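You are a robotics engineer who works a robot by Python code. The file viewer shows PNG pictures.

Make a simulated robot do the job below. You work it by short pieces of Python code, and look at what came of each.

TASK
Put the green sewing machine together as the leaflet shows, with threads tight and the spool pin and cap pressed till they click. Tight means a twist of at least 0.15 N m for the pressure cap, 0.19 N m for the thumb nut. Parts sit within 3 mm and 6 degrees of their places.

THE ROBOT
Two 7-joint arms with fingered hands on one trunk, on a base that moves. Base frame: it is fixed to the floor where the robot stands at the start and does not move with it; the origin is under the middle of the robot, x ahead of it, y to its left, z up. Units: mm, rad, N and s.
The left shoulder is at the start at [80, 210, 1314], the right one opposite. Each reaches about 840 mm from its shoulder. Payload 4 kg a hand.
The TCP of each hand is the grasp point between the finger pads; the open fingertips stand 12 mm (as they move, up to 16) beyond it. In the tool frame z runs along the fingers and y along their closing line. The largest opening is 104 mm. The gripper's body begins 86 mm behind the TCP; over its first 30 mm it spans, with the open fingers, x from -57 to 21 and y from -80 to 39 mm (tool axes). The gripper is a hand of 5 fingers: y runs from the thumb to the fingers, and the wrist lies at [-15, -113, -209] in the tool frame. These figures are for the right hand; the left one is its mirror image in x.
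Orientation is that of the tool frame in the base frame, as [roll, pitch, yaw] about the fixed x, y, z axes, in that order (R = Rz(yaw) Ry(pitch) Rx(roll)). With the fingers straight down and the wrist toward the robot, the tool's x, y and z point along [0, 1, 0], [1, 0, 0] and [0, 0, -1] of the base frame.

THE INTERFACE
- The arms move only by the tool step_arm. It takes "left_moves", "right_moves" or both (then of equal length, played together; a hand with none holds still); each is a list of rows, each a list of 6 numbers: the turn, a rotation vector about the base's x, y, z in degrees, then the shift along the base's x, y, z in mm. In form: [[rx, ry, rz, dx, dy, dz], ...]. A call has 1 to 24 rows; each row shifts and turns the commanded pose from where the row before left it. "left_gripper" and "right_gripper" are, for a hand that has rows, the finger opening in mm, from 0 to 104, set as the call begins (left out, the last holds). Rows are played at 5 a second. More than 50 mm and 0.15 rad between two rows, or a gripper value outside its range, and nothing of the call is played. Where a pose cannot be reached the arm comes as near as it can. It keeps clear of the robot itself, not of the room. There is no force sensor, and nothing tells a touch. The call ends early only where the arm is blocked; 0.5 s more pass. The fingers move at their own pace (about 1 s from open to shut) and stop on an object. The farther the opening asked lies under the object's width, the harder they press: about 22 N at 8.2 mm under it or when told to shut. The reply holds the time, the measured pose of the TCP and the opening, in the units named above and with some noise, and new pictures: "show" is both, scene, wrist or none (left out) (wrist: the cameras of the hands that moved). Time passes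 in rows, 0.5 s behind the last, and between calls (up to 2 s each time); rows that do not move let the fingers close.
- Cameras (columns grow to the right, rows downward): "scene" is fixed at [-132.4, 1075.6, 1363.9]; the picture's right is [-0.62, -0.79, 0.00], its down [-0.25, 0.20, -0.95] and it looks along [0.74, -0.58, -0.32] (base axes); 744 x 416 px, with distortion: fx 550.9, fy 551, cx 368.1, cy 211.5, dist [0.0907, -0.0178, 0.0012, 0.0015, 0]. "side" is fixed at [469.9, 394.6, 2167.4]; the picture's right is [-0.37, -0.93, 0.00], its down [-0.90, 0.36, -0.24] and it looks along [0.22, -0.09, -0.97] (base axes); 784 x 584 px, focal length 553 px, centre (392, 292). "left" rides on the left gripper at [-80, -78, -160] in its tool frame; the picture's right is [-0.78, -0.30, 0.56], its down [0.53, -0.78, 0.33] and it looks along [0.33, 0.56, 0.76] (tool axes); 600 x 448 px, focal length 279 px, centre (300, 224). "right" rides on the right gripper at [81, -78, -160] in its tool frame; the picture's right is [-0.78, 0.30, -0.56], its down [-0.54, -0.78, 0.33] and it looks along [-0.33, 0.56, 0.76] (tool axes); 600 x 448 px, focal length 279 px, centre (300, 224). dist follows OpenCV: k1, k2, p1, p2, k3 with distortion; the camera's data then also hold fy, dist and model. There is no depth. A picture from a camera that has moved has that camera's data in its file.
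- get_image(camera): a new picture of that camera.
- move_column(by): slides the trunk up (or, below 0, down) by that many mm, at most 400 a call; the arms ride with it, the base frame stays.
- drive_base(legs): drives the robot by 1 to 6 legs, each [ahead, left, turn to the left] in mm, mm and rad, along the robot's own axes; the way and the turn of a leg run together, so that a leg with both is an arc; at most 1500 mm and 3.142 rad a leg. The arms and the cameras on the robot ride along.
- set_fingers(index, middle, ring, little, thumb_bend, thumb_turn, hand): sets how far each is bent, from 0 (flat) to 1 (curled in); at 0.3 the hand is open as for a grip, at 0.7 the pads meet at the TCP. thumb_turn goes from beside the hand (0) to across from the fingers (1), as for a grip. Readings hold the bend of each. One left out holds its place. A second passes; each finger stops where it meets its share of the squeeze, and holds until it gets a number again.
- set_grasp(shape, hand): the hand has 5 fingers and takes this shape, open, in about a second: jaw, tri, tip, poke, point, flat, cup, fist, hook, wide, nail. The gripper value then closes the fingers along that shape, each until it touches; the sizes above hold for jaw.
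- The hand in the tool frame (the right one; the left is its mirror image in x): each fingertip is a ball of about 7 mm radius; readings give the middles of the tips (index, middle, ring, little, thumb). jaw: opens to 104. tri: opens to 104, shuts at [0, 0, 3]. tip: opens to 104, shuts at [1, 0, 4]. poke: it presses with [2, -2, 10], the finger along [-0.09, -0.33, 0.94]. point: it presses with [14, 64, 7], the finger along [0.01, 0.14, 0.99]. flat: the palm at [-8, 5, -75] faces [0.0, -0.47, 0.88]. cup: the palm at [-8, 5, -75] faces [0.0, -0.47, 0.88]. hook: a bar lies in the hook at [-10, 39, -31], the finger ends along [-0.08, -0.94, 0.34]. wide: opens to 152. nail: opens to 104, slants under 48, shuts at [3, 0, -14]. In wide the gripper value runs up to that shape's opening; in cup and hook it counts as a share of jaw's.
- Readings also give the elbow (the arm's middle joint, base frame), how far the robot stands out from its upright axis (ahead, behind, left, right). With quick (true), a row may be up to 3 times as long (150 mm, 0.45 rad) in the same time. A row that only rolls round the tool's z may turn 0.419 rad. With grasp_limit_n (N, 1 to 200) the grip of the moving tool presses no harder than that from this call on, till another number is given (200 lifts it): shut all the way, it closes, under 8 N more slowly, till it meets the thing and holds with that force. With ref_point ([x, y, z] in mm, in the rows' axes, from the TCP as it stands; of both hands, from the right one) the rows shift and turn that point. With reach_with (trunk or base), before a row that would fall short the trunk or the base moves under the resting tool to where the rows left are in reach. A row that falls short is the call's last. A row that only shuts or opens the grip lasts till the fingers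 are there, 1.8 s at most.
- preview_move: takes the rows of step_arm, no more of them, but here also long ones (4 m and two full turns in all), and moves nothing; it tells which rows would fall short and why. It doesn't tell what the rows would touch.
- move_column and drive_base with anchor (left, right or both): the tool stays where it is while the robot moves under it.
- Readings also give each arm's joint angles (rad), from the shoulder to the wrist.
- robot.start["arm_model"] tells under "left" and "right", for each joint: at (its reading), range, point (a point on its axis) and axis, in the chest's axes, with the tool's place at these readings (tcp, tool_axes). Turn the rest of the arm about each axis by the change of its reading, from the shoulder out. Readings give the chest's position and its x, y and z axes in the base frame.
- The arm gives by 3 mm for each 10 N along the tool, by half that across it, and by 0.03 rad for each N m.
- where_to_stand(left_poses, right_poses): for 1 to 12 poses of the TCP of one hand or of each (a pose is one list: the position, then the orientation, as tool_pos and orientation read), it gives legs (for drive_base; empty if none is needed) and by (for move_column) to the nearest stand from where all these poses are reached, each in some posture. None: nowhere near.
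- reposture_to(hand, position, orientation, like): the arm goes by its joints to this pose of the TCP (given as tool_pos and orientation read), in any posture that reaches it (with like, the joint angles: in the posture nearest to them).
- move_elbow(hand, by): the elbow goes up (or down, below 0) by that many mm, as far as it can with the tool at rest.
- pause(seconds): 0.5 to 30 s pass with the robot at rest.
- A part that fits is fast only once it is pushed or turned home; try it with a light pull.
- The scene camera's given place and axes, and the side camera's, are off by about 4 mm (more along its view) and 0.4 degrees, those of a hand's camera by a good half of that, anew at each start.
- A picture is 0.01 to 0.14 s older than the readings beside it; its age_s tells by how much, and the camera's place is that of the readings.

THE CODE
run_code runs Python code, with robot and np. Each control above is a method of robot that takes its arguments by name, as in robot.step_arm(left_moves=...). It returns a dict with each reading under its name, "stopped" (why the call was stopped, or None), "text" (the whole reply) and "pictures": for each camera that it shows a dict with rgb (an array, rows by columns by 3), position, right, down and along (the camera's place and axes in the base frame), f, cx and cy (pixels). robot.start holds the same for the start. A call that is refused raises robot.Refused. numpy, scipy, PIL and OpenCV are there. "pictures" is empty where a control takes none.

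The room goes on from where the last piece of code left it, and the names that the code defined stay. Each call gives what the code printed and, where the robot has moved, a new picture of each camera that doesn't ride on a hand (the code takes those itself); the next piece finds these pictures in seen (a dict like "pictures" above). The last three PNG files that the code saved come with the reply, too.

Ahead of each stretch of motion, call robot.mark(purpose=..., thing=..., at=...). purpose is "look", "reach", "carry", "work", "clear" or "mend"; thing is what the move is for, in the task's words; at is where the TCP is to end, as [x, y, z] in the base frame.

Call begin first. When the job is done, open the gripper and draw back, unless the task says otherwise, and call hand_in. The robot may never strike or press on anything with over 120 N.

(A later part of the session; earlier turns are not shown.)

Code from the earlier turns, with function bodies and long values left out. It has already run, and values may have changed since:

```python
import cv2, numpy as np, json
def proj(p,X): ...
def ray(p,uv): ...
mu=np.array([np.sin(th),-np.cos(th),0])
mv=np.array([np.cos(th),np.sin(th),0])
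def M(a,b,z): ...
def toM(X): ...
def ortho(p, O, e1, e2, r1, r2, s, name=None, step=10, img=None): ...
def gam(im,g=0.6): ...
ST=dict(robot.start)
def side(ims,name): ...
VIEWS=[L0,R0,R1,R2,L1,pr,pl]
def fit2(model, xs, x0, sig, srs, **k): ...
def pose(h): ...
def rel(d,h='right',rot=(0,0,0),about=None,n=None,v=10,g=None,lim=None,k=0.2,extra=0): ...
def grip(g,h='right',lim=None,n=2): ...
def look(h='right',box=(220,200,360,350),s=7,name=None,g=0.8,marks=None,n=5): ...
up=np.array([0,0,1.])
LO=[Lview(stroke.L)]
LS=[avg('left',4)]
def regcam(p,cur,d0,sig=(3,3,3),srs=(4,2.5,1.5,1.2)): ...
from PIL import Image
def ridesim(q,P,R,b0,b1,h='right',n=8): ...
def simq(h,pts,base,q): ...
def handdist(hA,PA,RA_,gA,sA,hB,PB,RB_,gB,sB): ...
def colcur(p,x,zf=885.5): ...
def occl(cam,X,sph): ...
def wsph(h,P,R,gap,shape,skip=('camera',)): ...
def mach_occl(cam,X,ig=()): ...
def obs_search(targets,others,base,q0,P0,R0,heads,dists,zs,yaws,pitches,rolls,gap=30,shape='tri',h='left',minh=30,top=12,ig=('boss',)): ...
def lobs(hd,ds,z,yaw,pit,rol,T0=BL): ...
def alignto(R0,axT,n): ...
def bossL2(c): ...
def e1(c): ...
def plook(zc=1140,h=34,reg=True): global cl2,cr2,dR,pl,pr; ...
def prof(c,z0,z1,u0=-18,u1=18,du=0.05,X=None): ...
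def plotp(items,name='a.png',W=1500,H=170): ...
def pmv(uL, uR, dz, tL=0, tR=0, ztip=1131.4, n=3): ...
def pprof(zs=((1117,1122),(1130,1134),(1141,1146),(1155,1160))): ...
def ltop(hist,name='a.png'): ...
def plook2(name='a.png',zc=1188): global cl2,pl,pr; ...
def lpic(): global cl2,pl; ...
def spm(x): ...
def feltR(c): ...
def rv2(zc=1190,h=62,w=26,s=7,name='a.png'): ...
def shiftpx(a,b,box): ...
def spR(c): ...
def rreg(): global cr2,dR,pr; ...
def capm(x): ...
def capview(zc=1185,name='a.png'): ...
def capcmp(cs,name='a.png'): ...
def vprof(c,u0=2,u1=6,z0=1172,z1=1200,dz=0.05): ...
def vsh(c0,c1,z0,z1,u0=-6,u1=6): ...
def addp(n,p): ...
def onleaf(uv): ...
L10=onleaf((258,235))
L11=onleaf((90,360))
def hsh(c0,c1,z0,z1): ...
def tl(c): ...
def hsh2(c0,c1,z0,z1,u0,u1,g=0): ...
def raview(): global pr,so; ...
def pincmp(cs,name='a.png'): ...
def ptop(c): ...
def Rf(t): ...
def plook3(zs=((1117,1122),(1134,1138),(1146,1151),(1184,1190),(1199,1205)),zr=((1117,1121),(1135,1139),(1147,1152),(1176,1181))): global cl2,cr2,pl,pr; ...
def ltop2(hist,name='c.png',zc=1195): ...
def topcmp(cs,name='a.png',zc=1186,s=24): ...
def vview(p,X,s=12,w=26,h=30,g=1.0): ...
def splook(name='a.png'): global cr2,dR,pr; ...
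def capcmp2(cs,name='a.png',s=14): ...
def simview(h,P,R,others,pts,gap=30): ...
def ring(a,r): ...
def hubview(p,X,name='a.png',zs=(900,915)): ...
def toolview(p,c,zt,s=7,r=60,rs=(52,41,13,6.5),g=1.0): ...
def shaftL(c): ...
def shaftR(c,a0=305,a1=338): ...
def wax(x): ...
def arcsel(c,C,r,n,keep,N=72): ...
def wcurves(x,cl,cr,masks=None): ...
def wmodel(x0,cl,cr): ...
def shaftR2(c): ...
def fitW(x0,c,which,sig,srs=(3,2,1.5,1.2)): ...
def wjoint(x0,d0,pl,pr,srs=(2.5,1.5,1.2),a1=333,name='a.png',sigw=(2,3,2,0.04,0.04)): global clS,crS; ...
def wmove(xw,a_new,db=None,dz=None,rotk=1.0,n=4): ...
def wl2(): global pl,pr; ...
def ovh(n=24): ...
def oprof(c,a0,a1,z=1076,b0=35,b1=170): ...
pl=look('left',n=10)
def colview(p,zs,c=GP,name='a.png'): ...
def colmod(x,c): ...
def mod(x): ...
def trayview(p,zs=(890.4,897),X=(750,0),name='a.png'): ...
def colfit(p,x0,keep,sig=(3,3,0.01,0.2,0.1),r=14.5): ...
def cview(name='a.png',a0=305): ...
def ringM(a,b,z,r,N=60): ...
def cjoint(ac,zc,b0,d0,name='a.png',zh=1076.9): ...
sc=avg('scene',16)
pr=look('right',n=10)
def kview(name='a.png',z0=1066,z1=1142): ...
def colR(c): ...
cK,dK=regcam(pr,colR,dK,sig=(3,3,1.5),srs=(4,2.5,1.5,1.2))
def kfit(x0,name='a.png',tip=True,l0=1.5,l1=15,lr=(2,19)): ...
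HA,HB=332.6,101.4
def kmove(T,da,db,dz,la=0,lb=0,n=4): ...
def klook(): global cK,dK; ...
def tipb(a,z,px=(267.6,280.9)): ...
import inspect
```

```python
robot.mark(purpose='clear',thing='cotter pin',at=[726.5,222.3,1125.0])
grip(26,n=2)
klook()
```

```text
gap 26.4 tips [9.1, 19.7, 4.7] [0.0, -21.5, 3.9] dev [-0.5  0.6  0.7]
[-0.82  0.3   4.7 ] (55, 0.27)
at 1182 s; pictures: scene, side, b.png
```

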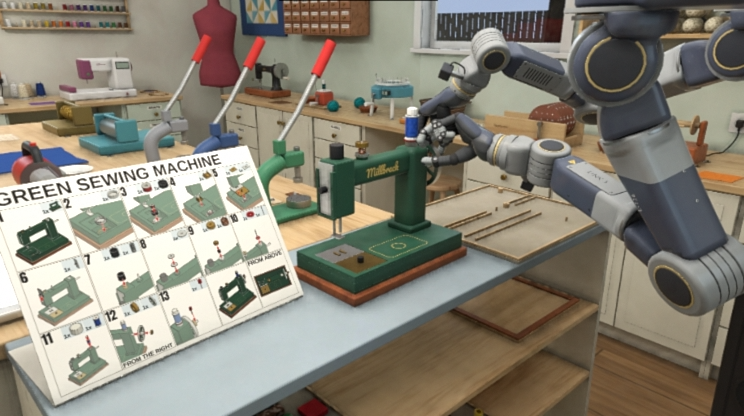

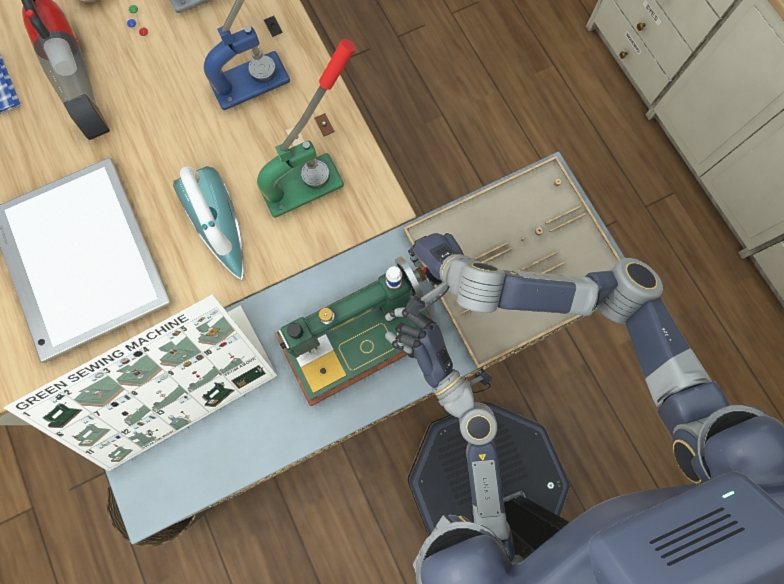

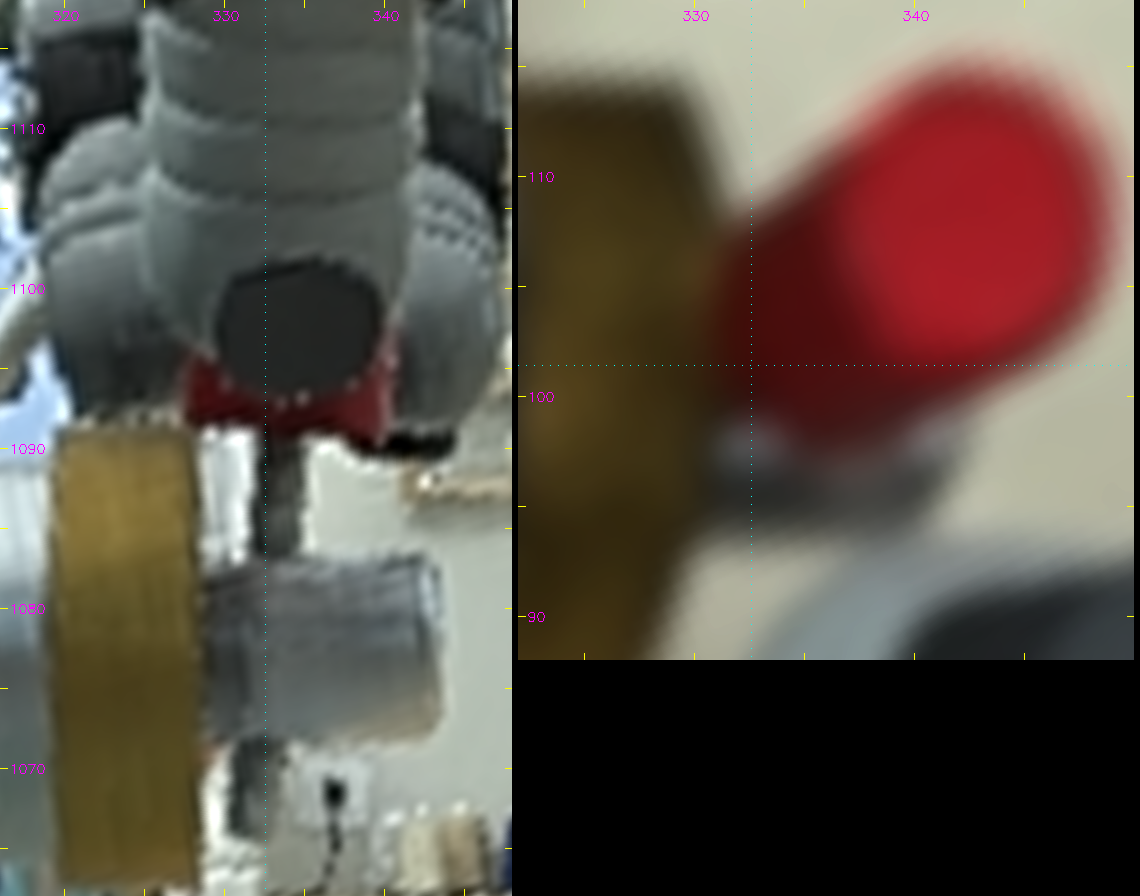

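```python
import os
for k in ['L0','L1','L1c','LA','LB','L2','L3','L4','L5']:
    v=globals()[k]; print(k,v['rgb'].shape,np.round(v['position']))
print(LO, type(LS), type(L10), type(L11))
side([np.ascontiguousarray(globals()[k]['rgb']) for k in ['L0','L1','LA']],'a.png')
side([np.ascontiguousarray(globals()[k]['rgb']) for k in ['LB','L2','L3']],'b.png')
```

```text
L0 (448, 600, 3) [ 596.  685. 1223.]
L1 (448, 600, 3) [ 596.  685. 1223.]
L1c (448, 600, 3) [ 427.  575. 1167.]
LA (448, 600, 3) [ 594.  684. 1224.]
LB (448, 600, 3) [ 595.  687. 1223.]
L2 (448, 600, 3) [ 596.  685. 1223.]
L3 (448, 600, 3) [ 596.  685. 1223.]
L4 (448, 600, 3) [ 595.  687. 1222.]
L5 (448, 600, 3) [ 596.  685. 1222.]
[array([[[142, 140, 121],
        [142, 140, 121],
        [142, 140, 122],
        ...,
        [213, 221, 220],
        [213, 221, 219],
        [212, 220, 219]],

       [[142, 140, 121],
        [142, 140, 121],
        [142, 140, 122],
        ...,
        [215, 223, 222],
        [215, 223, 221],
        [213, 221, 220]],

       [[143, 140, 122],
        [143, 140, 122],
        [143, 140, 122],
        ...,
        [218, 226, 224],
        [215, 224, 223],
        [213, 222, 221]],

       ...,

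       [[125, 145, 143],
        [125, 144, 143],
        [125, 144, 143],
        ...,
        [113, 159, 140],
        [112, 158, 139],
        [111, 158, 138]],

       [[125, 144, 143],
        [125, 144, 143],
        [124, 144, 142],
        ...,
        [112, 158, 139],
        [111, 158, 138],
        [110, 158, 137]],

       [[125, 144, 142],
        [124, 143, 142],
        [124, 143, 141],
        ...,
        [111, 158, 138],
        [110, 158, 137],
        [109, 157, 136]]], shape=(880, 800, 3), dtype=uint8), array([[[141, 139, 123],
        [141, 139, 123],
        [141, 139, 123],
        ...,
        [198, 205, 204],
        [192, 198, 197],
        [185, 192, 192]],

       [[141, 139, 122],
        [141, 139, 122],
        [141, 139, 122],
        ...,
        [203, 210, 209],
        [197, 204, 203],
        [191, 198, 197]],

       [[141, 138, 122],
        [141, 138, 122],
        [141, 138, 122],
        ...,
        [211, 218, 217],
        [201, 208, 207],
        [195, 203, 202]],

       ...,

       [[116, 135, 133],
        [117, 136, 133],
        [117, 136, 133],
        ...,
        [109, 154, 134],
        [108, 153, 133],
        [107, 152, 132]],

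       [[116, 135, 132],
        [116, 135, 133],
        [117, 135, 133],
        ...,
        [109, 153, 134],
        [108, 153, 133],
        [107, 152, 132]],

       [[116, 134, 132],
        [116, 135, 132],
        [116, 135, 132],
        ...,
        [108, 153, 133],
        [107, 152, 132],
        [105, 151, 131]]], shape=(880, 800, 3), dtype=uint8), array([[[117, 116, 103],
        [114, 113, 100],
        [110, 110,  97],
        ...,
        [105, 110, 110],
        [105, 110, 110],
        [104, 110, 110]],

       [[122, 121, 109],
        [119, 118, 105],
        [115, 115, 102],
        ...,
        [103, 109, 109],
        [104, 109, 109],
        [103, 109, 109]],

       [[127, 126, 113],
        [124, 123, 111],
        [121, 120, 108],
        ...,
        [101, 107, 107],
        [102, 108, 108],
        [102, 108, 108]],

       ...,

       [[126, 145, 145],
        [127, 145, 145],
        [127, 145, 145],
        ...,
        [112, 158, 138],
        [111, 157, 137],
        [110, 156, 136]],

       [[126, 145, 144],
        [126, 145, 144],
        [126, 145, 144],
        ...,
        [111, 157, 137],
        [110, 156, 136],
        [109, 155, 135]],

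       [[126, 145, 144],
        [126, 145, 144],
        [126, 145, 144],
        ...,
        [111, 157, 137],
        [110, 156, 136],
        [109, 155, 135]]], shape=(880, 800, 3), dtype=uint8), array([[[ 61,  66,  63],
        [ 61,  66,  63],
        [ 61,  66,  64],
        ...,
        [ 91,  98,  94],
        [ 91,  97,  94],
        [ 90,  97,  93]],

       [[ 60,  64,  63],
        [ 60,  64,  63],
        [ 61,  64,  63],
        ...,
        [ 91,  97,  94],
        [ 90,  97,  93],
        [ 90,  95,  93]],

       [[ 60,  64,  61],
        [ 60,  64,  61],
        [ 60,  64,  61],
        ...,
        [ 90,  95,  93],
        [ 90,  95,  93],
        [ 88,  95,  93]],

       ...,

       [[126, 143, 143],
        [126, 144, 143],
        [126, 144, 143],
        ...,
        [111, 158, 138],
        [110, 156, 136],
        [109, 155, 135]],

       [[126, 143, 143],
        [126, 143, 143],
        [126, 144, 143],
        ...,
        [111, 157, 137],
        [109, 155, 136],
        [108, 154, 135]],

       [[125, 143, 142],
        [126, 143, 143],
        [126, 143, 143],
        ...,
        [110, 156, 136],
        [109, 155, 135],
        [108, 154, 134]]], shape=(880, 800, 3), dtype=uint8)] <class 'list'> <class 'numpy.ndarray'> <class 'numpy.ndarray'>
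at 1182 s; pictures: a.png, b.png
```

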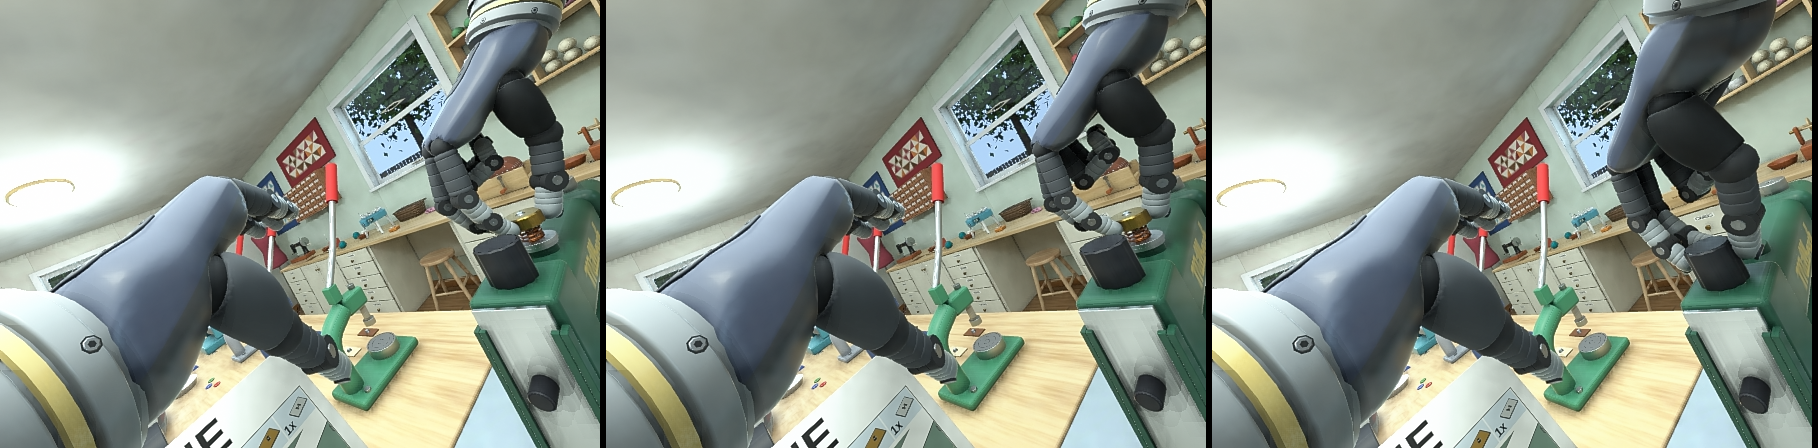

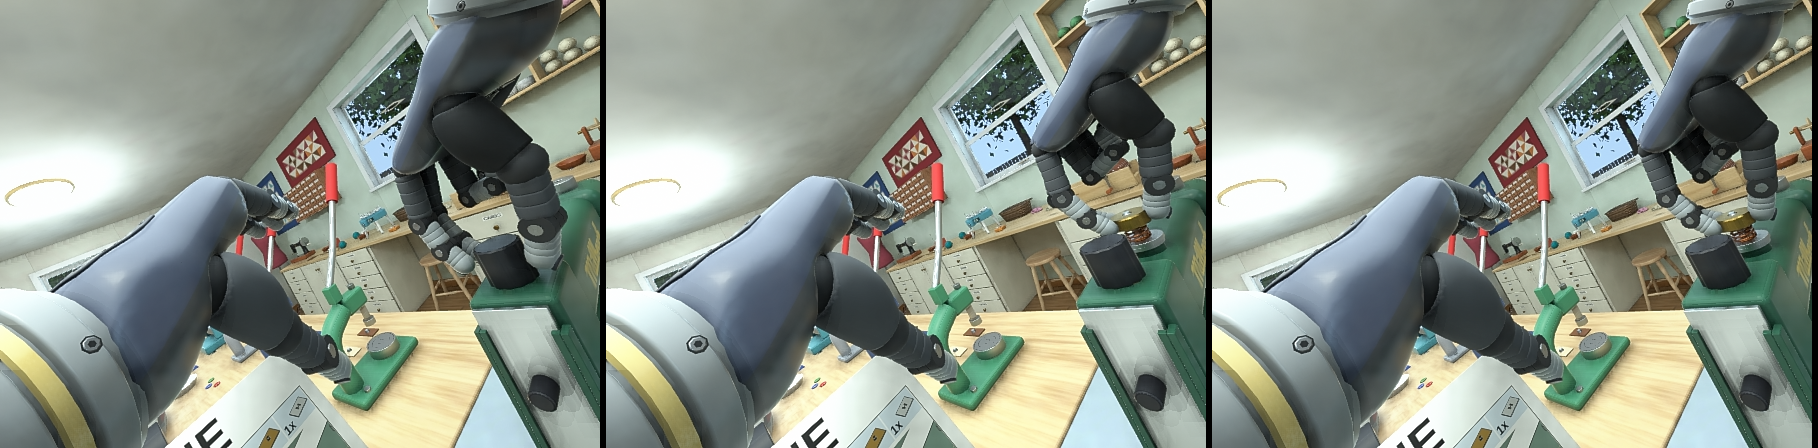

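```python
def _lf():
    scn=seen['scene'] if 'scene' in seen else sc
    e2=(149*mv+260*up); e2=e2/np.linalg.norm(e2); n_=np.cross(mu,e2); O=M(0,90,882)
    out=[]
    for uv in [(185,320),(237,293),(272,280),(130,345)]:
        d=ray(sc,np.array(uv,float)); X=sc['position']+d*((O-sc['position'])@n_)/(d@n_); out.append(X); print(((X-O)@mu).round(),((X-O)@e2).round())
    return O,e2,n_,out
lfO,lfE,lfN,lfX=_lf()
cands=[]
allv=list(VIEWS)+[v for k,v in globals().items() if isinstance(v,dict) and 'rgb' in v]
for i,v in enumerate(allv):
    try:
        X=lfX[1]; d=X-np.array(v['position']); z=d@np.array(v['along'])
        if z<20: continue
        uv=proj(v,np.array([X,X+mu,X+lfE])); H,W=v['rgb'].shape[:2]
        if not(0<uv[0,0]<W and 0<uv[0,1]<H): continue
        J=np.c_[uv[1]-uv[0],uv[2]-uv[0]]; s=np.linalg.svd(J)[1]
        if d@lfN>0: continue
        cands.append((round(float(s[1]),2),round(float(s[0]),2),i,np.round(v['position']).tolist()))
    except Exception as e: pass
cands.sort(reverse=True); print(len(allv)); 
for c in cands[:30]: print(c)
print(len(os.listdir('pics')), sorted(os.listdir('pics'))[:10])
```

```text
-265.0 38.0
-167.0 49.0
-94.0 49.0
-352.0 34.0
814
(0.95, 1.15, 646, [467.0, 649.0, 1228.0])
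(0.95, 1.15, 643, [467.0, 649.0, 1228.0])
(0.95, 1.15, 189, [467.0, 649.0, 1228.0])
(0.95, 1.15, 187, [467.0, 649.0, 1228.0])
(0.95, 1.15, 185, [467.0, 649.0, 1228.0])
(0.95, 1.15, 183, [467.0, 649.0, 1228.0])
(0.95, 1.15, 181, [467.0, 649.0, 1228.0])
(0.95, 1.15, 180, [467.0, 649.0, 1228.0])
(0.95, 1.15, 179, [467.0, 649.0, 1228.0])
(0.95, 1.15, 177, [467.0, 649.0, 1228.0])
(0.95, 1.15, 176, [467.0, 649.0, 1228.0])
(0.95, 1.15, 174, [467.0, 649.0, 1228.0])
(0.95, 1.15, 173, [467.0, 649.0, 1228.0])
(0.95, 1.15, 171, [467.0, 649.0, 1228.0])
(0.95, 1.15, 169, [467.0, 649.0, 1228.0])
(0.95, 1.15, 162, [467.0, 649.0, 1228.0])
(0.95, 1.15, 160, [467.0, 649.0, 1228.0])
(0.95, 1.15, 158, [467.0, 649.0, 1228.0])
(0.95, 1.15, 156, [467.0, 649.0, 1228.0])
(0.95, 1.15, 154, [467.0, 649.0, 1228.0])
(0.95, 1.15, 152, [467.0, 649.0, 1228.0])
(0.95, 1.15, 150, [467.0, 649.0, 1228.0])
(0.95, 1.15, 148, [467.0, 649.0, 1228.0])
(0.95, 1.15, 146, [467.0, 649.0, 1228.0])
(0.95, 1.15, 144, [467.0, 649.0, 1228.0])
(0.95, 1.15, 142, [467.0, 649.0, 1228.0])
(0.95, 1.15, 140, [467.0, 649.0, 1228.0])
(0.95, 1.15, 138, [467.0, 649.0, 1228.0])
(0.95, 1.15, 136, [467.0, 649.0, 1228.0])
(0.95, 1.15, 134, [467.0, 649.0, 1228.0])
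21608 ['000_left.json', '000_left.png', '000_right.json', '000_right.png', '000_scene.json', '000_scene.png', '000_side.json', '000_side.png', '001_scene.json', '001_scene.png']
at 1182 s; pictures: none, as the robot has not moved
```

```python
seenpos=[]; best=[]
for c in cands:
    if all(np.linalg.norm(np.array(c[3])-q_)>15 for q_ in seenpos): seenpos.append(np.array(c[3])); best.append(c)
print(best[:12])
ims=[ortho(allv[c[2]],lfO,mu,lfE,(-410,-50),(-5,100),4,step=0) for c in best[:3]]
ims.append(ortho(sc,lfO,mu,lfE,(-410,-50),(-5,100),4,step=0))
Image.fromarray(np.vstack(ims)).save('a.png')
```

```text
[(0.95, 1.15, 646, [467.0, 649.0, 1228.0]), (0.73, 1.09, 319, [594.0, 483.0, 1293.0]), (0.71, 1.29, 267, [616.0, 580.0, 1304.0]), (0.7, 0.75, 635, [429.0, 576.0, 1164.0]), (0.68, 1.07, 266, [602.0, 561.0, 1304.0]), (0.67, 1.05, 368, [602.0, 485.0, 1306.0]), (0.64, 0.91, 265, [591.0, 540.0, 1304.0]), (0.63, 1.08, 283, [618.0, 482.0, 1309.0]), (0.63, 0.98, 299, [599.0, 485.0, 1328.0]), (0.62, 1.15, 292, [631.0, 481.0, 1291.0]), (0.62, 0.97, 307, [610.0, 466.0, 1288.0]), (0.62, 0.92, 320, [597.0, 471.0, 1310.0])]
at 1182 s; pictures: a.png
```

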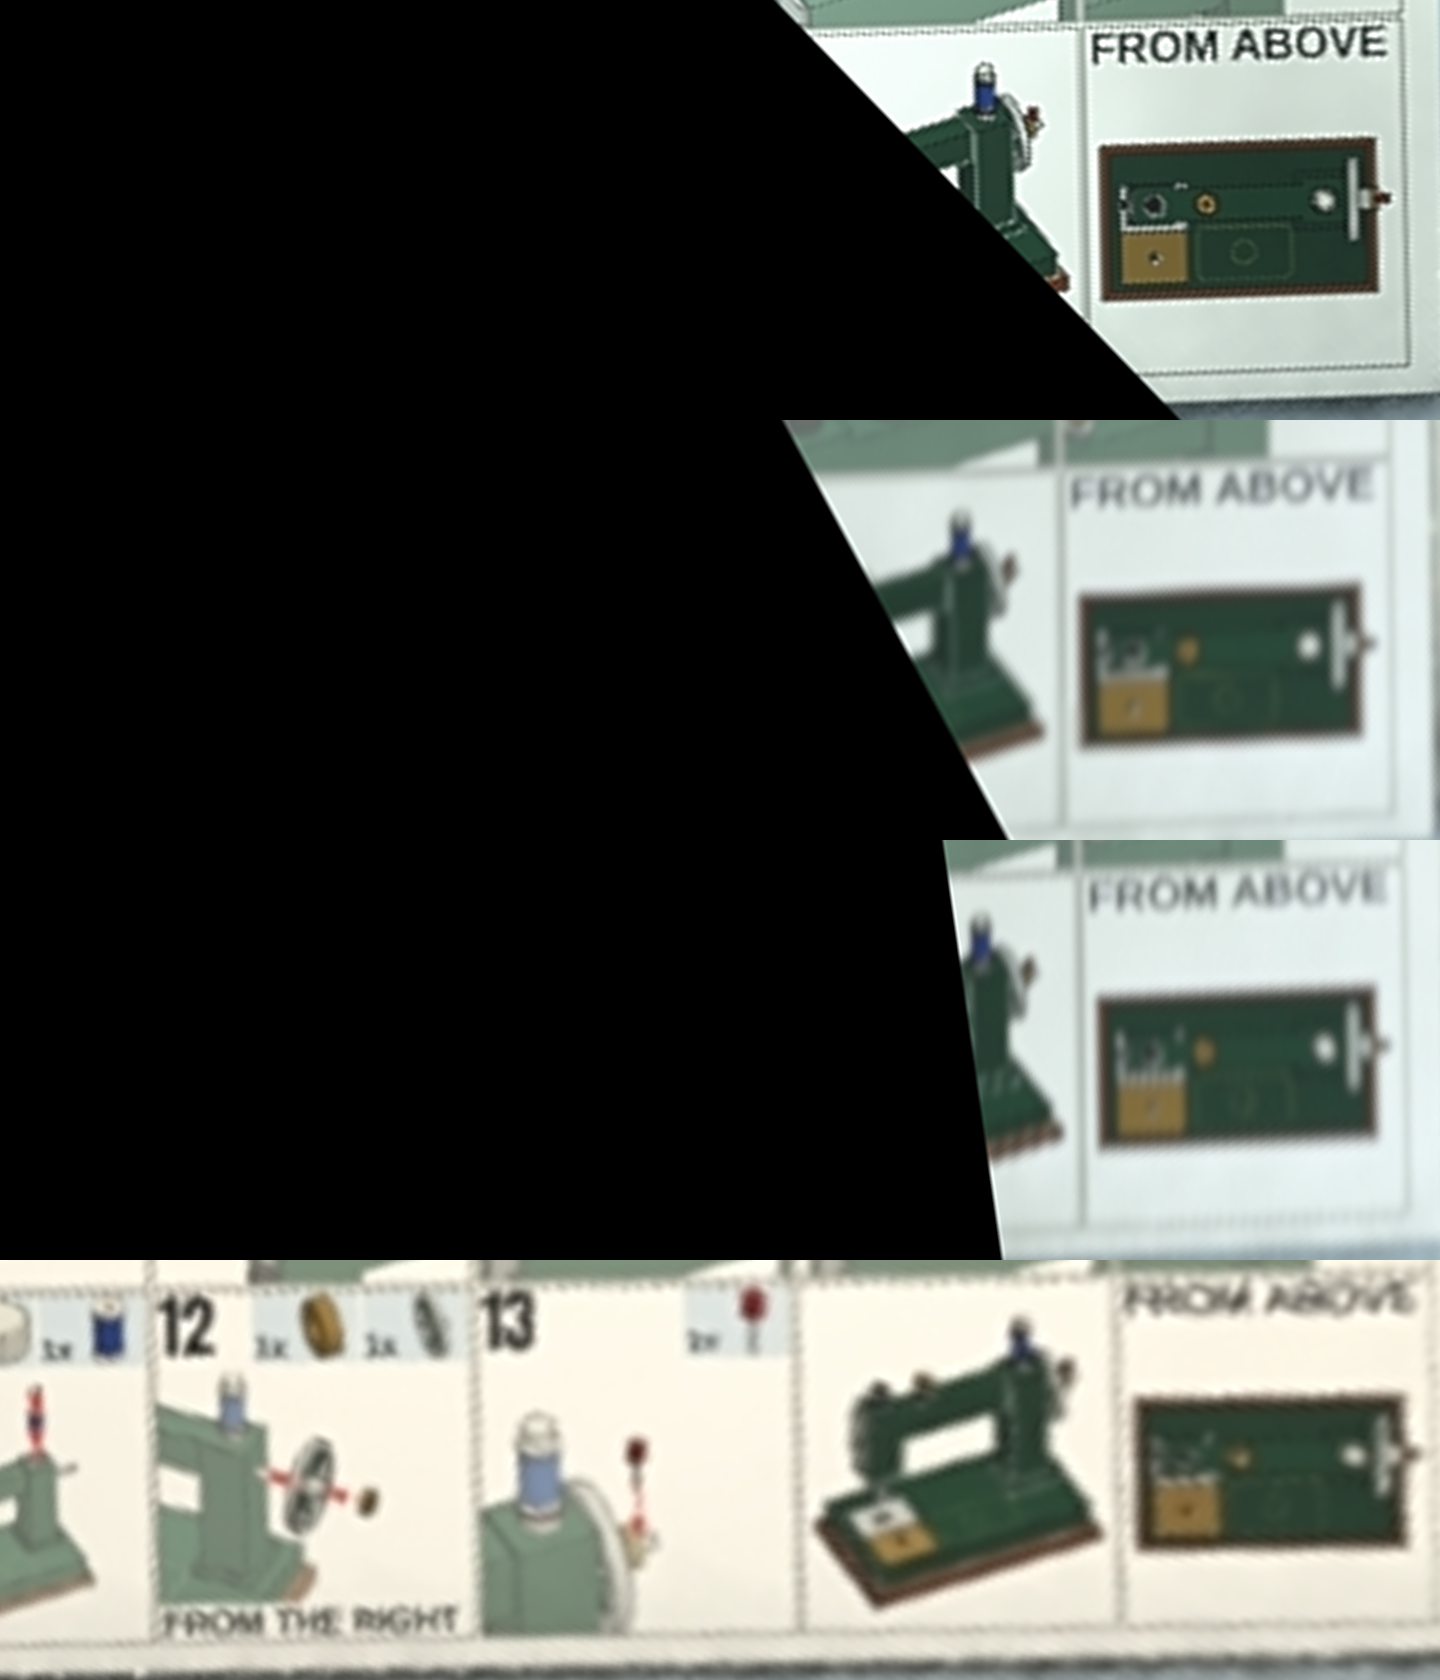

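```python
import json,glob
fs=sorted(glob.glob('pics/*_left.json')+glob.glob('pics/*_right.json')); print(len(fs)); print(open(fs[0]).read()[:600])
Xf=lfO+(-152)*mu+70*lfE
cc=[]
for f in fs:
    try: v=json.load(open(f))
    except: continue
    v=v.get('camera',v) if 'position' not in v else v
    try:
        P_=np.array(v['position']); d=Xf-P_; z=d@np.array(v['along'])
        if z<20 or d@lfN>0: continue
        def _pp(X):
            d=X-P_; return np.array([d@np.array(v['right']),d@np.array(v['down'])])/(d@np.array(v['along']))*279+[300,224]
        u0=_pp(Xf)
        if not(0<u0[0]<600 and 0<u0[1]<448): continue
        s=np.linalg.svd(np.c_[_pp(Xf+mu)-u0,_pp(Xf+lfE)-u0])[1]
        cc.append((round(float(s[1]),2),round(float(s[0]),2),f,np.round(P_).tolist(),u0.round().tolist()))
    except Exception as e: err=e
cc.sort(reverse=True); sp=[];bb=[]
for c in cc:
    if all(np.linalg.norm(np.array(c[3])-q_)>8 for q_ in sp): sp.append(np.array(c[3])); bb.append(c)
for c in bb[:12]: print(c)
```

```text
8281
{"position": [447.2, 155.5, 1322.7], "right": [-0.2983, -0.7756, -0.5563], "down": [-0.7764, 0.5362, -0.3312], "along": [0.5552, 0.3331, -0.7621], "f": 278.8, "cx": 300.0, "cy": 224.0, "age_s": 0.046}
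(0.94, 1.1, 'pics/2292_left.json', [468.0, 648.0, 1228.0], [366.0, 420.0])
(0.75, 1.09, 'pics/4571_right.json', [593.0, 483.0, 1293.0], [35.0, 113.0])
(0.74, 1.28, 'pics/3764_right.json', [615.0, 578.0, 1303.0], [22.0, 210.0])
(0.72, 1.21, 'pics/4009_right.json', [619.0, 482.0, 1282.0], [8.0, 168.0])
(0.72, 1.08, 'pics/3753_right.json', [600.0, 562.0, 1302.0], [62.0, 183.0])
(0.72, 1.0, 'pics/4526_right.json', [588.0, 474.0, 1302.0], [41.0, 138.0])
(0.72, 0.76, 'pics/781_left.json', [429.0, 578.0, 1167.0], [285.0, 248.0])
(0.69, 1.05, 'pics/5097_right.json', [600.0, 485.0, 1305.0], [43.0, 130.0])
(0.67, 0.92, 'pics/3732_right.json', [593.0, 540.0, 1302.0], [100.0, 167.0])
(0.66, 1.09, 'pics/3994_right.json', [618.0, 482.0, 1310.0], [19.0, 184.0])
(0.66, 0.99, 'pics/4244_right.json', [599.0, 485.0, 1327.0], [46.0, 141.0])
(0.65, 1.17, 'pics/4148_right.json', [629.0, 481.0, 1290.0], [22.0, 161.0])
at 1182 s; pictures: none, as the robot has not moved
```

```python
v=allv[646]
ids=[c[2] for c in cands if np.linalg.norm(np.array(c[3])-[467,649,1228])<3]
mean=np.mean([allv[i]['rgb'].astype(float) for i in ids[:20]],0).astype(np.uint8)
a=ortho(v,lfO,mu,lfE,(-175,-143),(50,90),22,step=0,img=mean)
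b=ortho(v,lfO,mu,lfE,(-88,-56),(30,70),22,step=0,img=mean)
side([gam(a,0.8),gam(b,0.8)],'a.png')
v2=allv[635]
Image.fromarray(gam(ortho(v2,lfO,mu,lfE,(-310,-50),(-5,100),6,step=0),0.9)).save('b.png')
```

```text
at 1182 s; pictures: a.png, b.png
```

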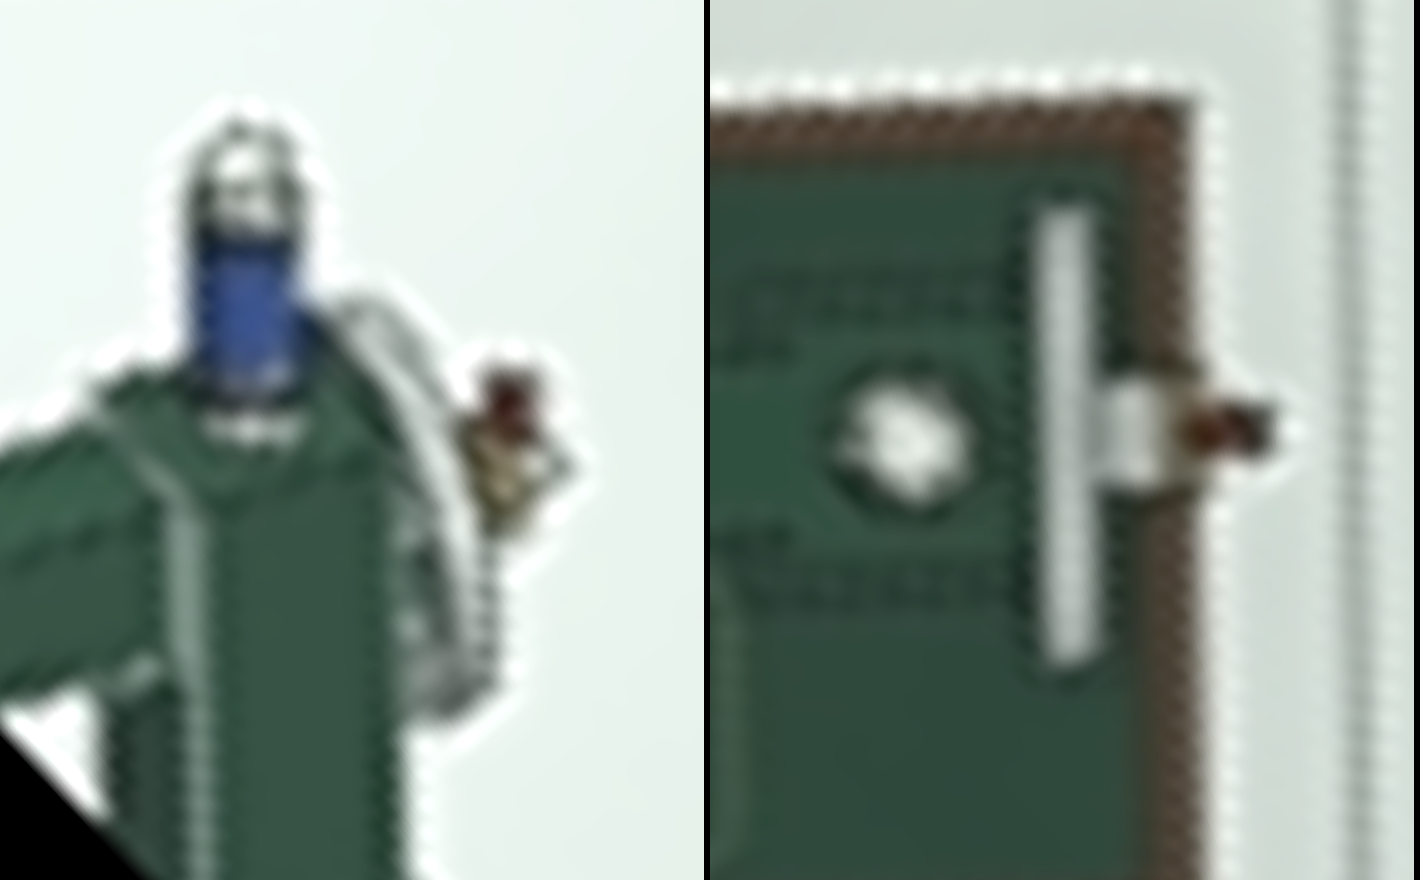

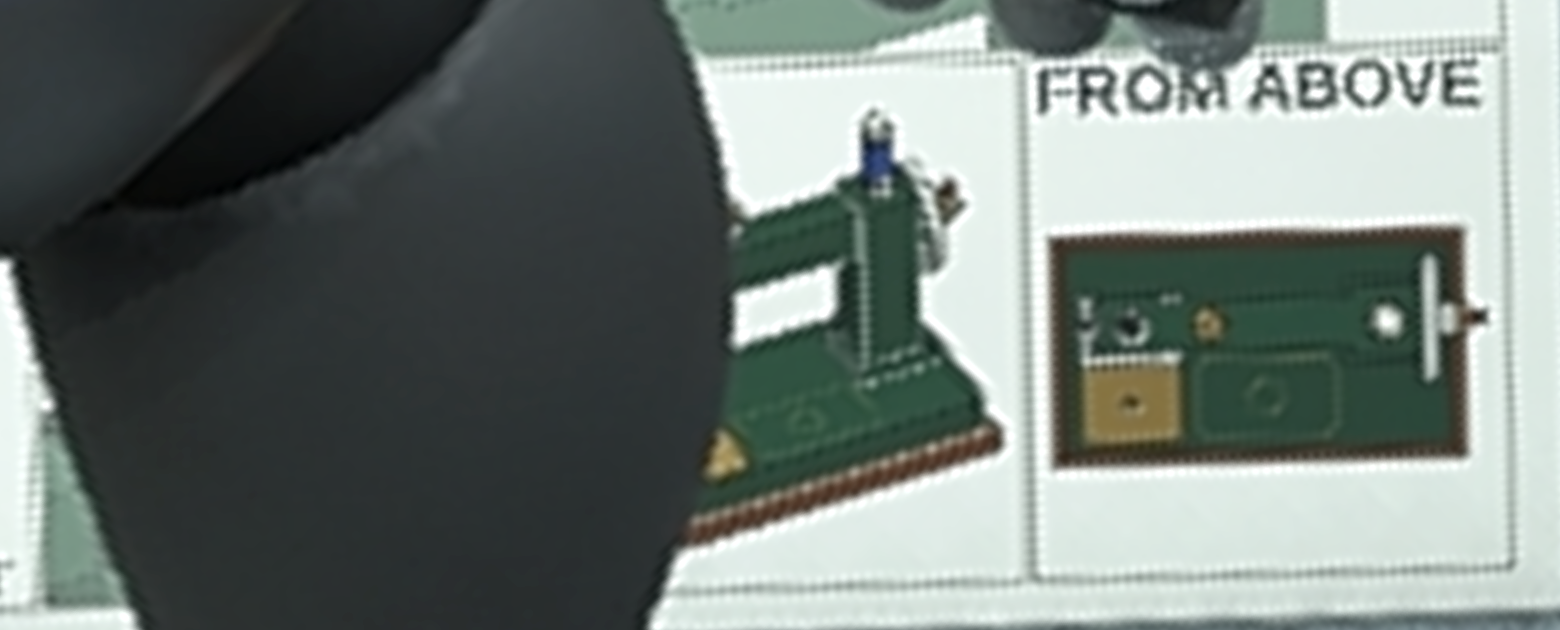

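```python
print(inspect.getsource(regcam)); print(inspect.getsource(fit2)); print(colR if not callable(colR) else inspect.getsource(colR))
print(np.round(toM(cK['position']),1),np.round(toM(pl['position']),1))
pl=look('left',n=20)
a=gam(ortho(pl,M(0,101.6,0),mu,up,(322,346),(1062,1100),24,step=2),0.8)
b=gam(ortho(cK,M(0,0,1102.3),mu,mv,(320,346),(88,116),24,step=2),1.0)
side([a,b],'a.png')
```

```text
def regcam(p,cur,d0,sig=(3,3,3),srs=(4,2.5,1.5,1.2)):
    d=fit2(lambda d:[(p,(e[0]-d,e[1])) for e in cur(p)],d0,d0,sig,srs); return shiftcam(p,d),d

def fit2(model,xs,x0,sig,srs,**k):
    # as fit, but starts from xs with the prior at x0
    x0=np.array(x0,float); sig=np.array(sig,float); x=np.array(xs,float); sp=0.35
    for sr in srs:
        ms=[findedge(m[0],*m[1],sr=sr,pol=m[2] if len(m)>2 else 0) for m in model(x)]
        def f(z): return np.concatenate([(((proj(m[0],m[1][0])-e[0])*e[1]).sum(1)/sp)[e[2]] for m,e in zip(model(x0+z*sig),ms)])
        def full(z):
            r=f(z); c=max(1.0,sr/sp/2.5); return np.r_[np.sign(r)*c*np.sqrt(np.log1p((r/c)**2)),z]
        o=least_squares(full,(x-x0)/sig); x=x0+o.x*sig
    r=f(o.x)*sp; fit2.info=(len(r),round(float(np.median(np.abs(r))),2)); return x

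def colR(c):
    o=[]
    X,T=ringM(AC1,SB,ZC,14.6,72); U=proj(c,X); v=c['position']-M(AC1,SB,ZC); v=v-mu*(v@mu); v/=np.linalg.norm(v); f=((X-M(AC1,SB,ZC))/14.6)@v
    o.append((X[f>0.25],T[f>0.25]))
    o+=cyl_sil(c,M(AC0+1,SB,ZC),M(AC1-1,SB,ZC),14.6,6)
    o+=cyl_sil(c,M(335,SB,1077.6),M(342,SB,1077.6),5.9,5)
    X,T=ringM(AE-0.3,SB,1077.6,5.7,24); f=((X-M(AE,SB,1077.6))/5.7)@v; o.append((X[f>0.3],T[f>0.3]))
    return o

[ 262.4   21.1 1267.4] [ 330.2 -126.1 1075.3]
at 1182 s; pictures: a.png
```

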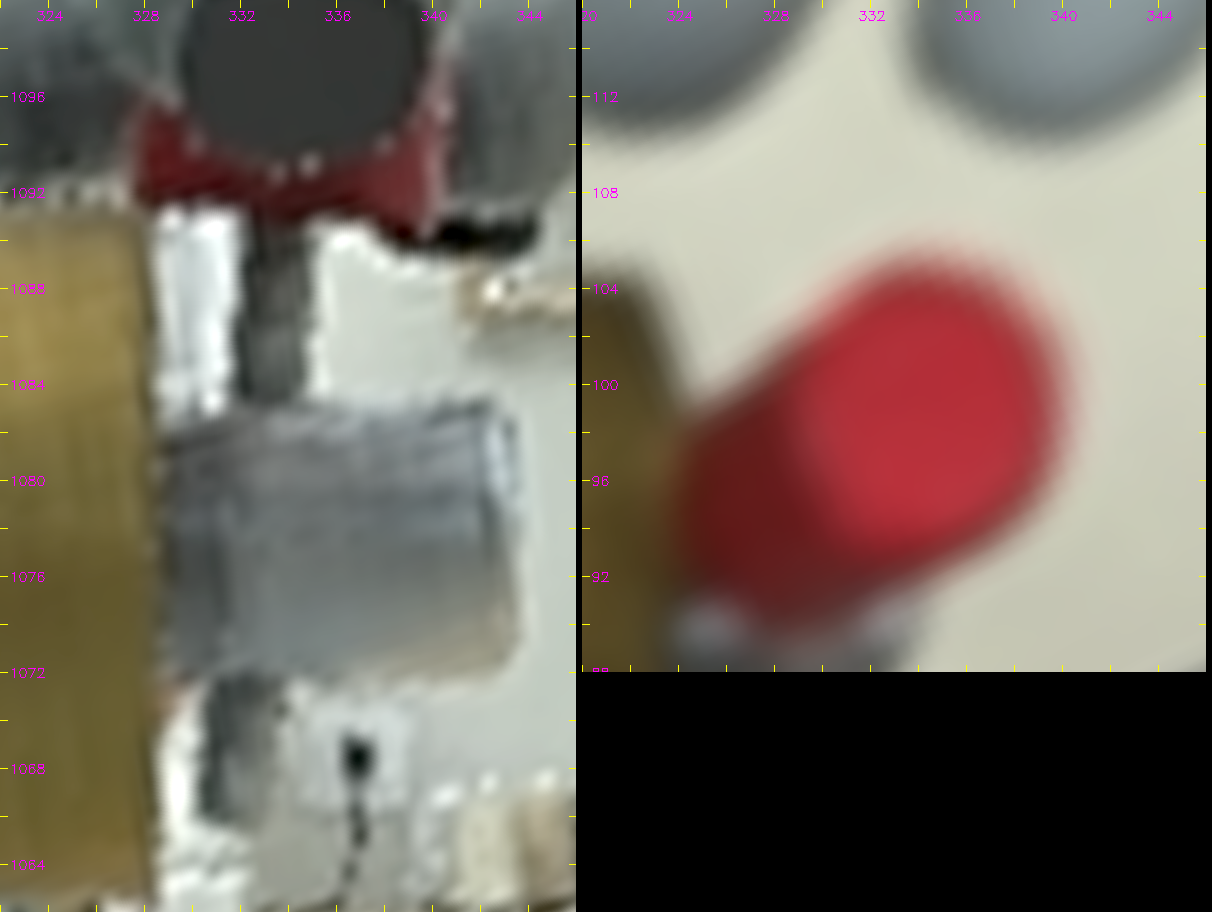

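```python
def thumbM():
    P_,R_=pose('right'); t_=np.array(ST['right_fingertips'][4] if 'right_fingertips' in ST else [0,-21.5,3.9]); return toM(P_+R_@t_+dK)
def kk(name='a.png'):
    global cK,dK,pl,pr
    pr=look('right',n=10); pl=look('left',n=14); cK,dK=regcam(pr,colR,dK,sig=(2,2,0.3),srs=(2.5,1.5,1.2)); print(dK.round(2),fit2.info,'thumb',thumbM().round(1))
    a=gam(ortho(pl,M(0,101.6,0),mu,up,(320,350),(1062,1106),20,step=2),0.8).copy(); a[::8,int((HA-320)*20)]=(0,255,255)
    b=gam(ortho(cK,M(0,0,1102.3),mu,mv,(318,352),(78,116),22,step=2),1.0).copy()
    cv2.circle(b,(int((HA-318)*22),int((116-101.5)*22)),int(6*22),(0,255,255),1)
    side([a,b],name)
print(thumbM().round(1), [k for k in ST.keys()][:40])
```

```text
[ 335.9   77.7 1100.2] ['stopped', 'text', 'clock', 'left_tool_pos', 'left_orientation', 'left_finger_gap', 'left_shape', 'left_bend', 'left_fingertips', 'left_joint angles', 'left_elbow', 'right_tool_pos', 'right_orientation', 'right_finger_gap', 'right_shape', 'right_bend', 'right_fingertips', 'right_joint angles', 'right_elbow', 'trunk travel left (down, up)', 'robot x, y, heading', 'stands out', 'chest position', 'chest axes', 'pictures', 'arm_model', "left joints allow a turn about the tool's z of", "right joints allow a turn about the tool's z of"]
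at 1182 s; pictures: none, as the robot has not moved
```

```python
P_,R_=pose('right')
for t_ in ST['right_fingertips']: print(toM(P_+R_@np.array(t_)+dK).round(1))
print(R_.T@np.c_[mu,mv,up])
b=gam(ortho(cK,M(0,0,1100.2),mu,mv,(310,356),(62,130),14,step=2),1.0).copy()
for t_ in ST['right_fingertips']:
    m_=toM(P_+R_@np.array(t_)+dK); cv2.circle(b,(int((m_[0]-310)*14),int((130-m_[1])*14)),int(7.4*14),(0,255,255),1)
a=gam(ortho(pl,M(0,79,0),mu,up,(310,356),(1070,1138),14,step=2),0.8).copy()
m_=thumbM(); cv2.circle(a,(int((m_[0]-310)*14),int((1138-m_[2])*14)),int(7.4*14),(0,255,255),1)
side([a,b],'a.png')
```

```text
[ 326.9  118.9 1099.8]
[ 344.9  119.1 1099.4]
[ 363.9   92.4 1158.8]
[ 375.3   91.2 1164.3]
[ 335.9   77.7 1100.2]
[[-0.999  0.001  0.042]
 [ 0.001  1.    -0.   ]
 [-0.042 -0.    -0.999]]
at 1182 s; pictures: a.png
```

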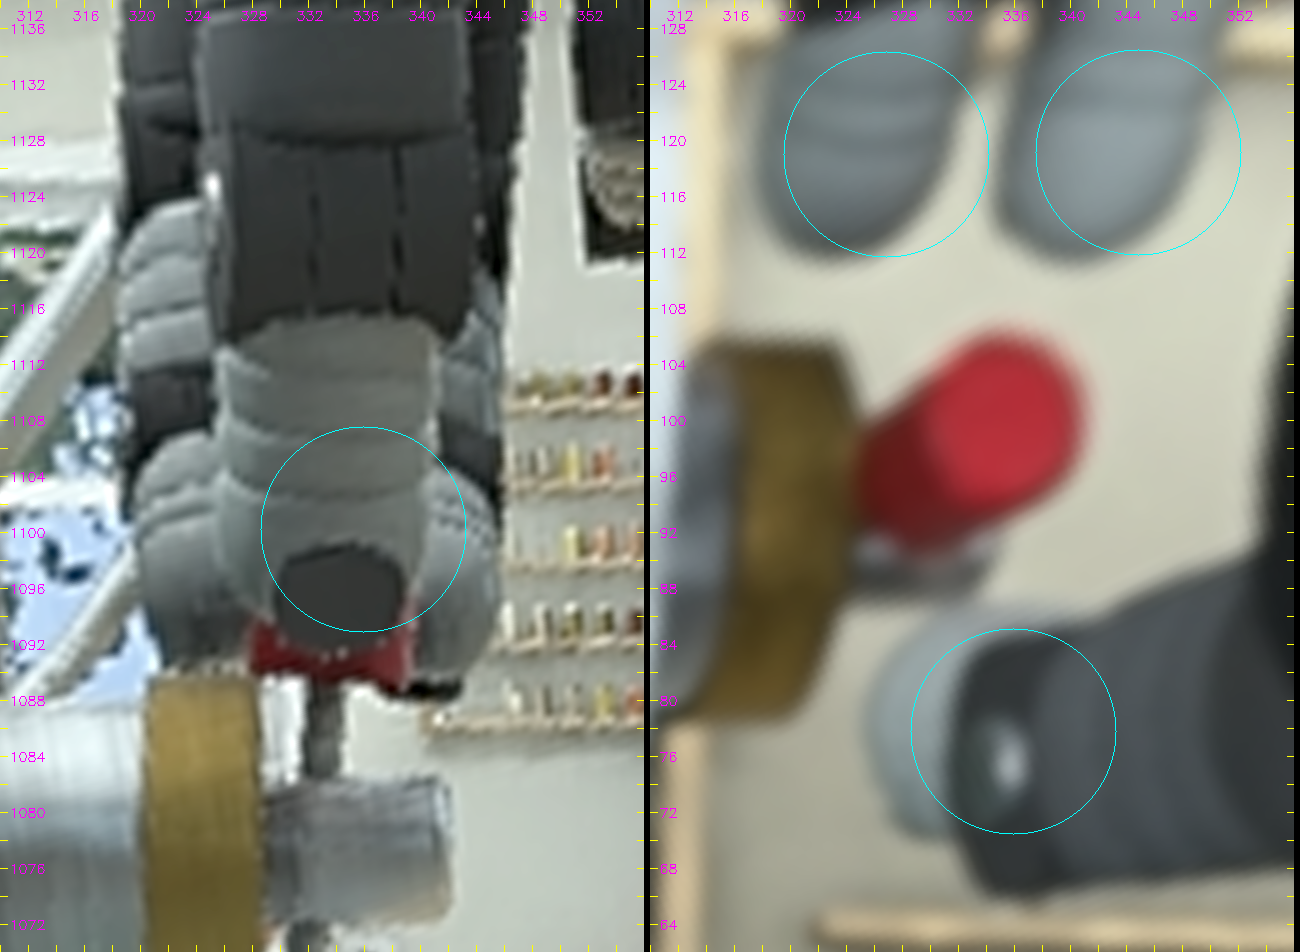

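```python
P_,R_=pose('right'); 
robot.mark(purpose='mend',thing='cotter pin',at=[float(x) for x in (P_+7.4*mu+12*mv).round(1)])
rel(9.4*mu+9.0*mv,n=3,k=0)
kk()
```

```text
est [ 736.5  214.  1099.4] dev [ 0.7 -1.   0.6] [-0.12  0.04  0.11] gap 26.4
[-0.87 -0.04  4.95] (53, 0.24) thumb [ 345.7   86.7 1100.5]
at 1183 s; pictures: scene, side, a.png
```

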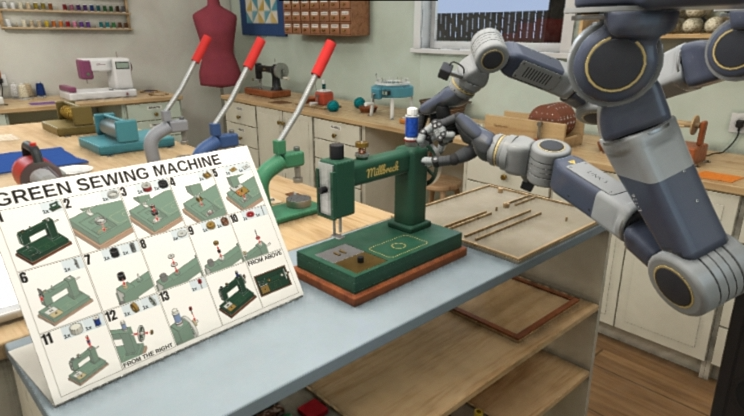

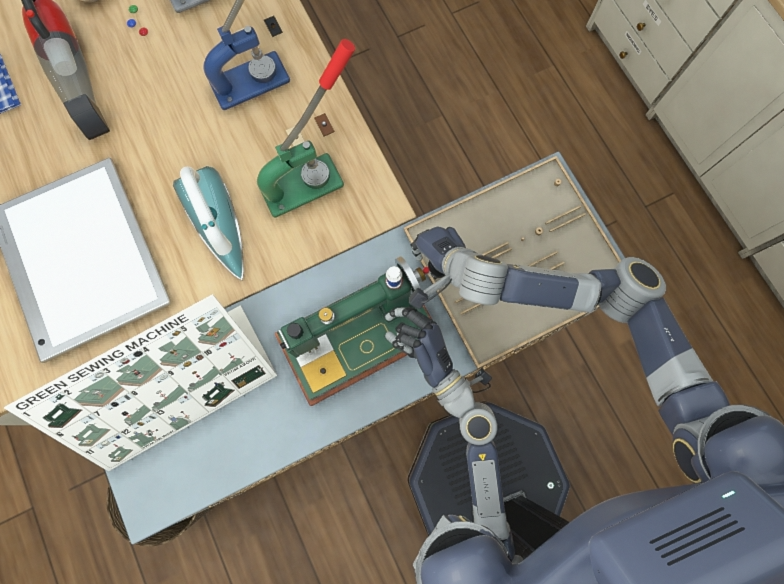

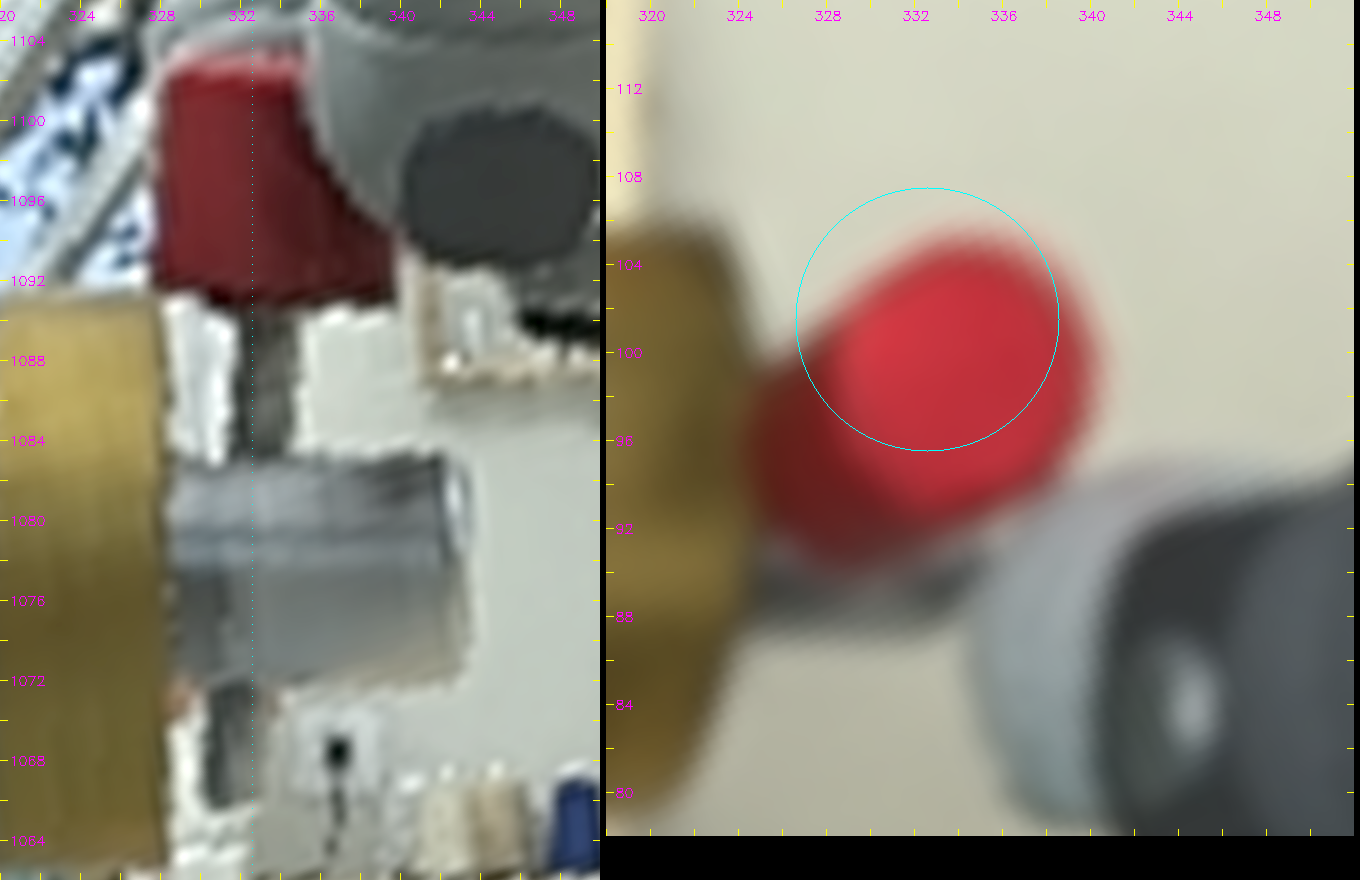

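```python
rel(3.4*(-0.6*mu+0.8*mv),n=3,k=0)
kk()
```

```text
est [ 739.   216.3 1099.4] dev [-0.4  0.3  2.1] [-0.18  0.06  0.1 ] gap 26.4
[-1.25  0.6   5.19] (44, 0.26) thumb [ 343.    89.1 1100.7]
at 1184 s; pictures: scene, side, a.png
```

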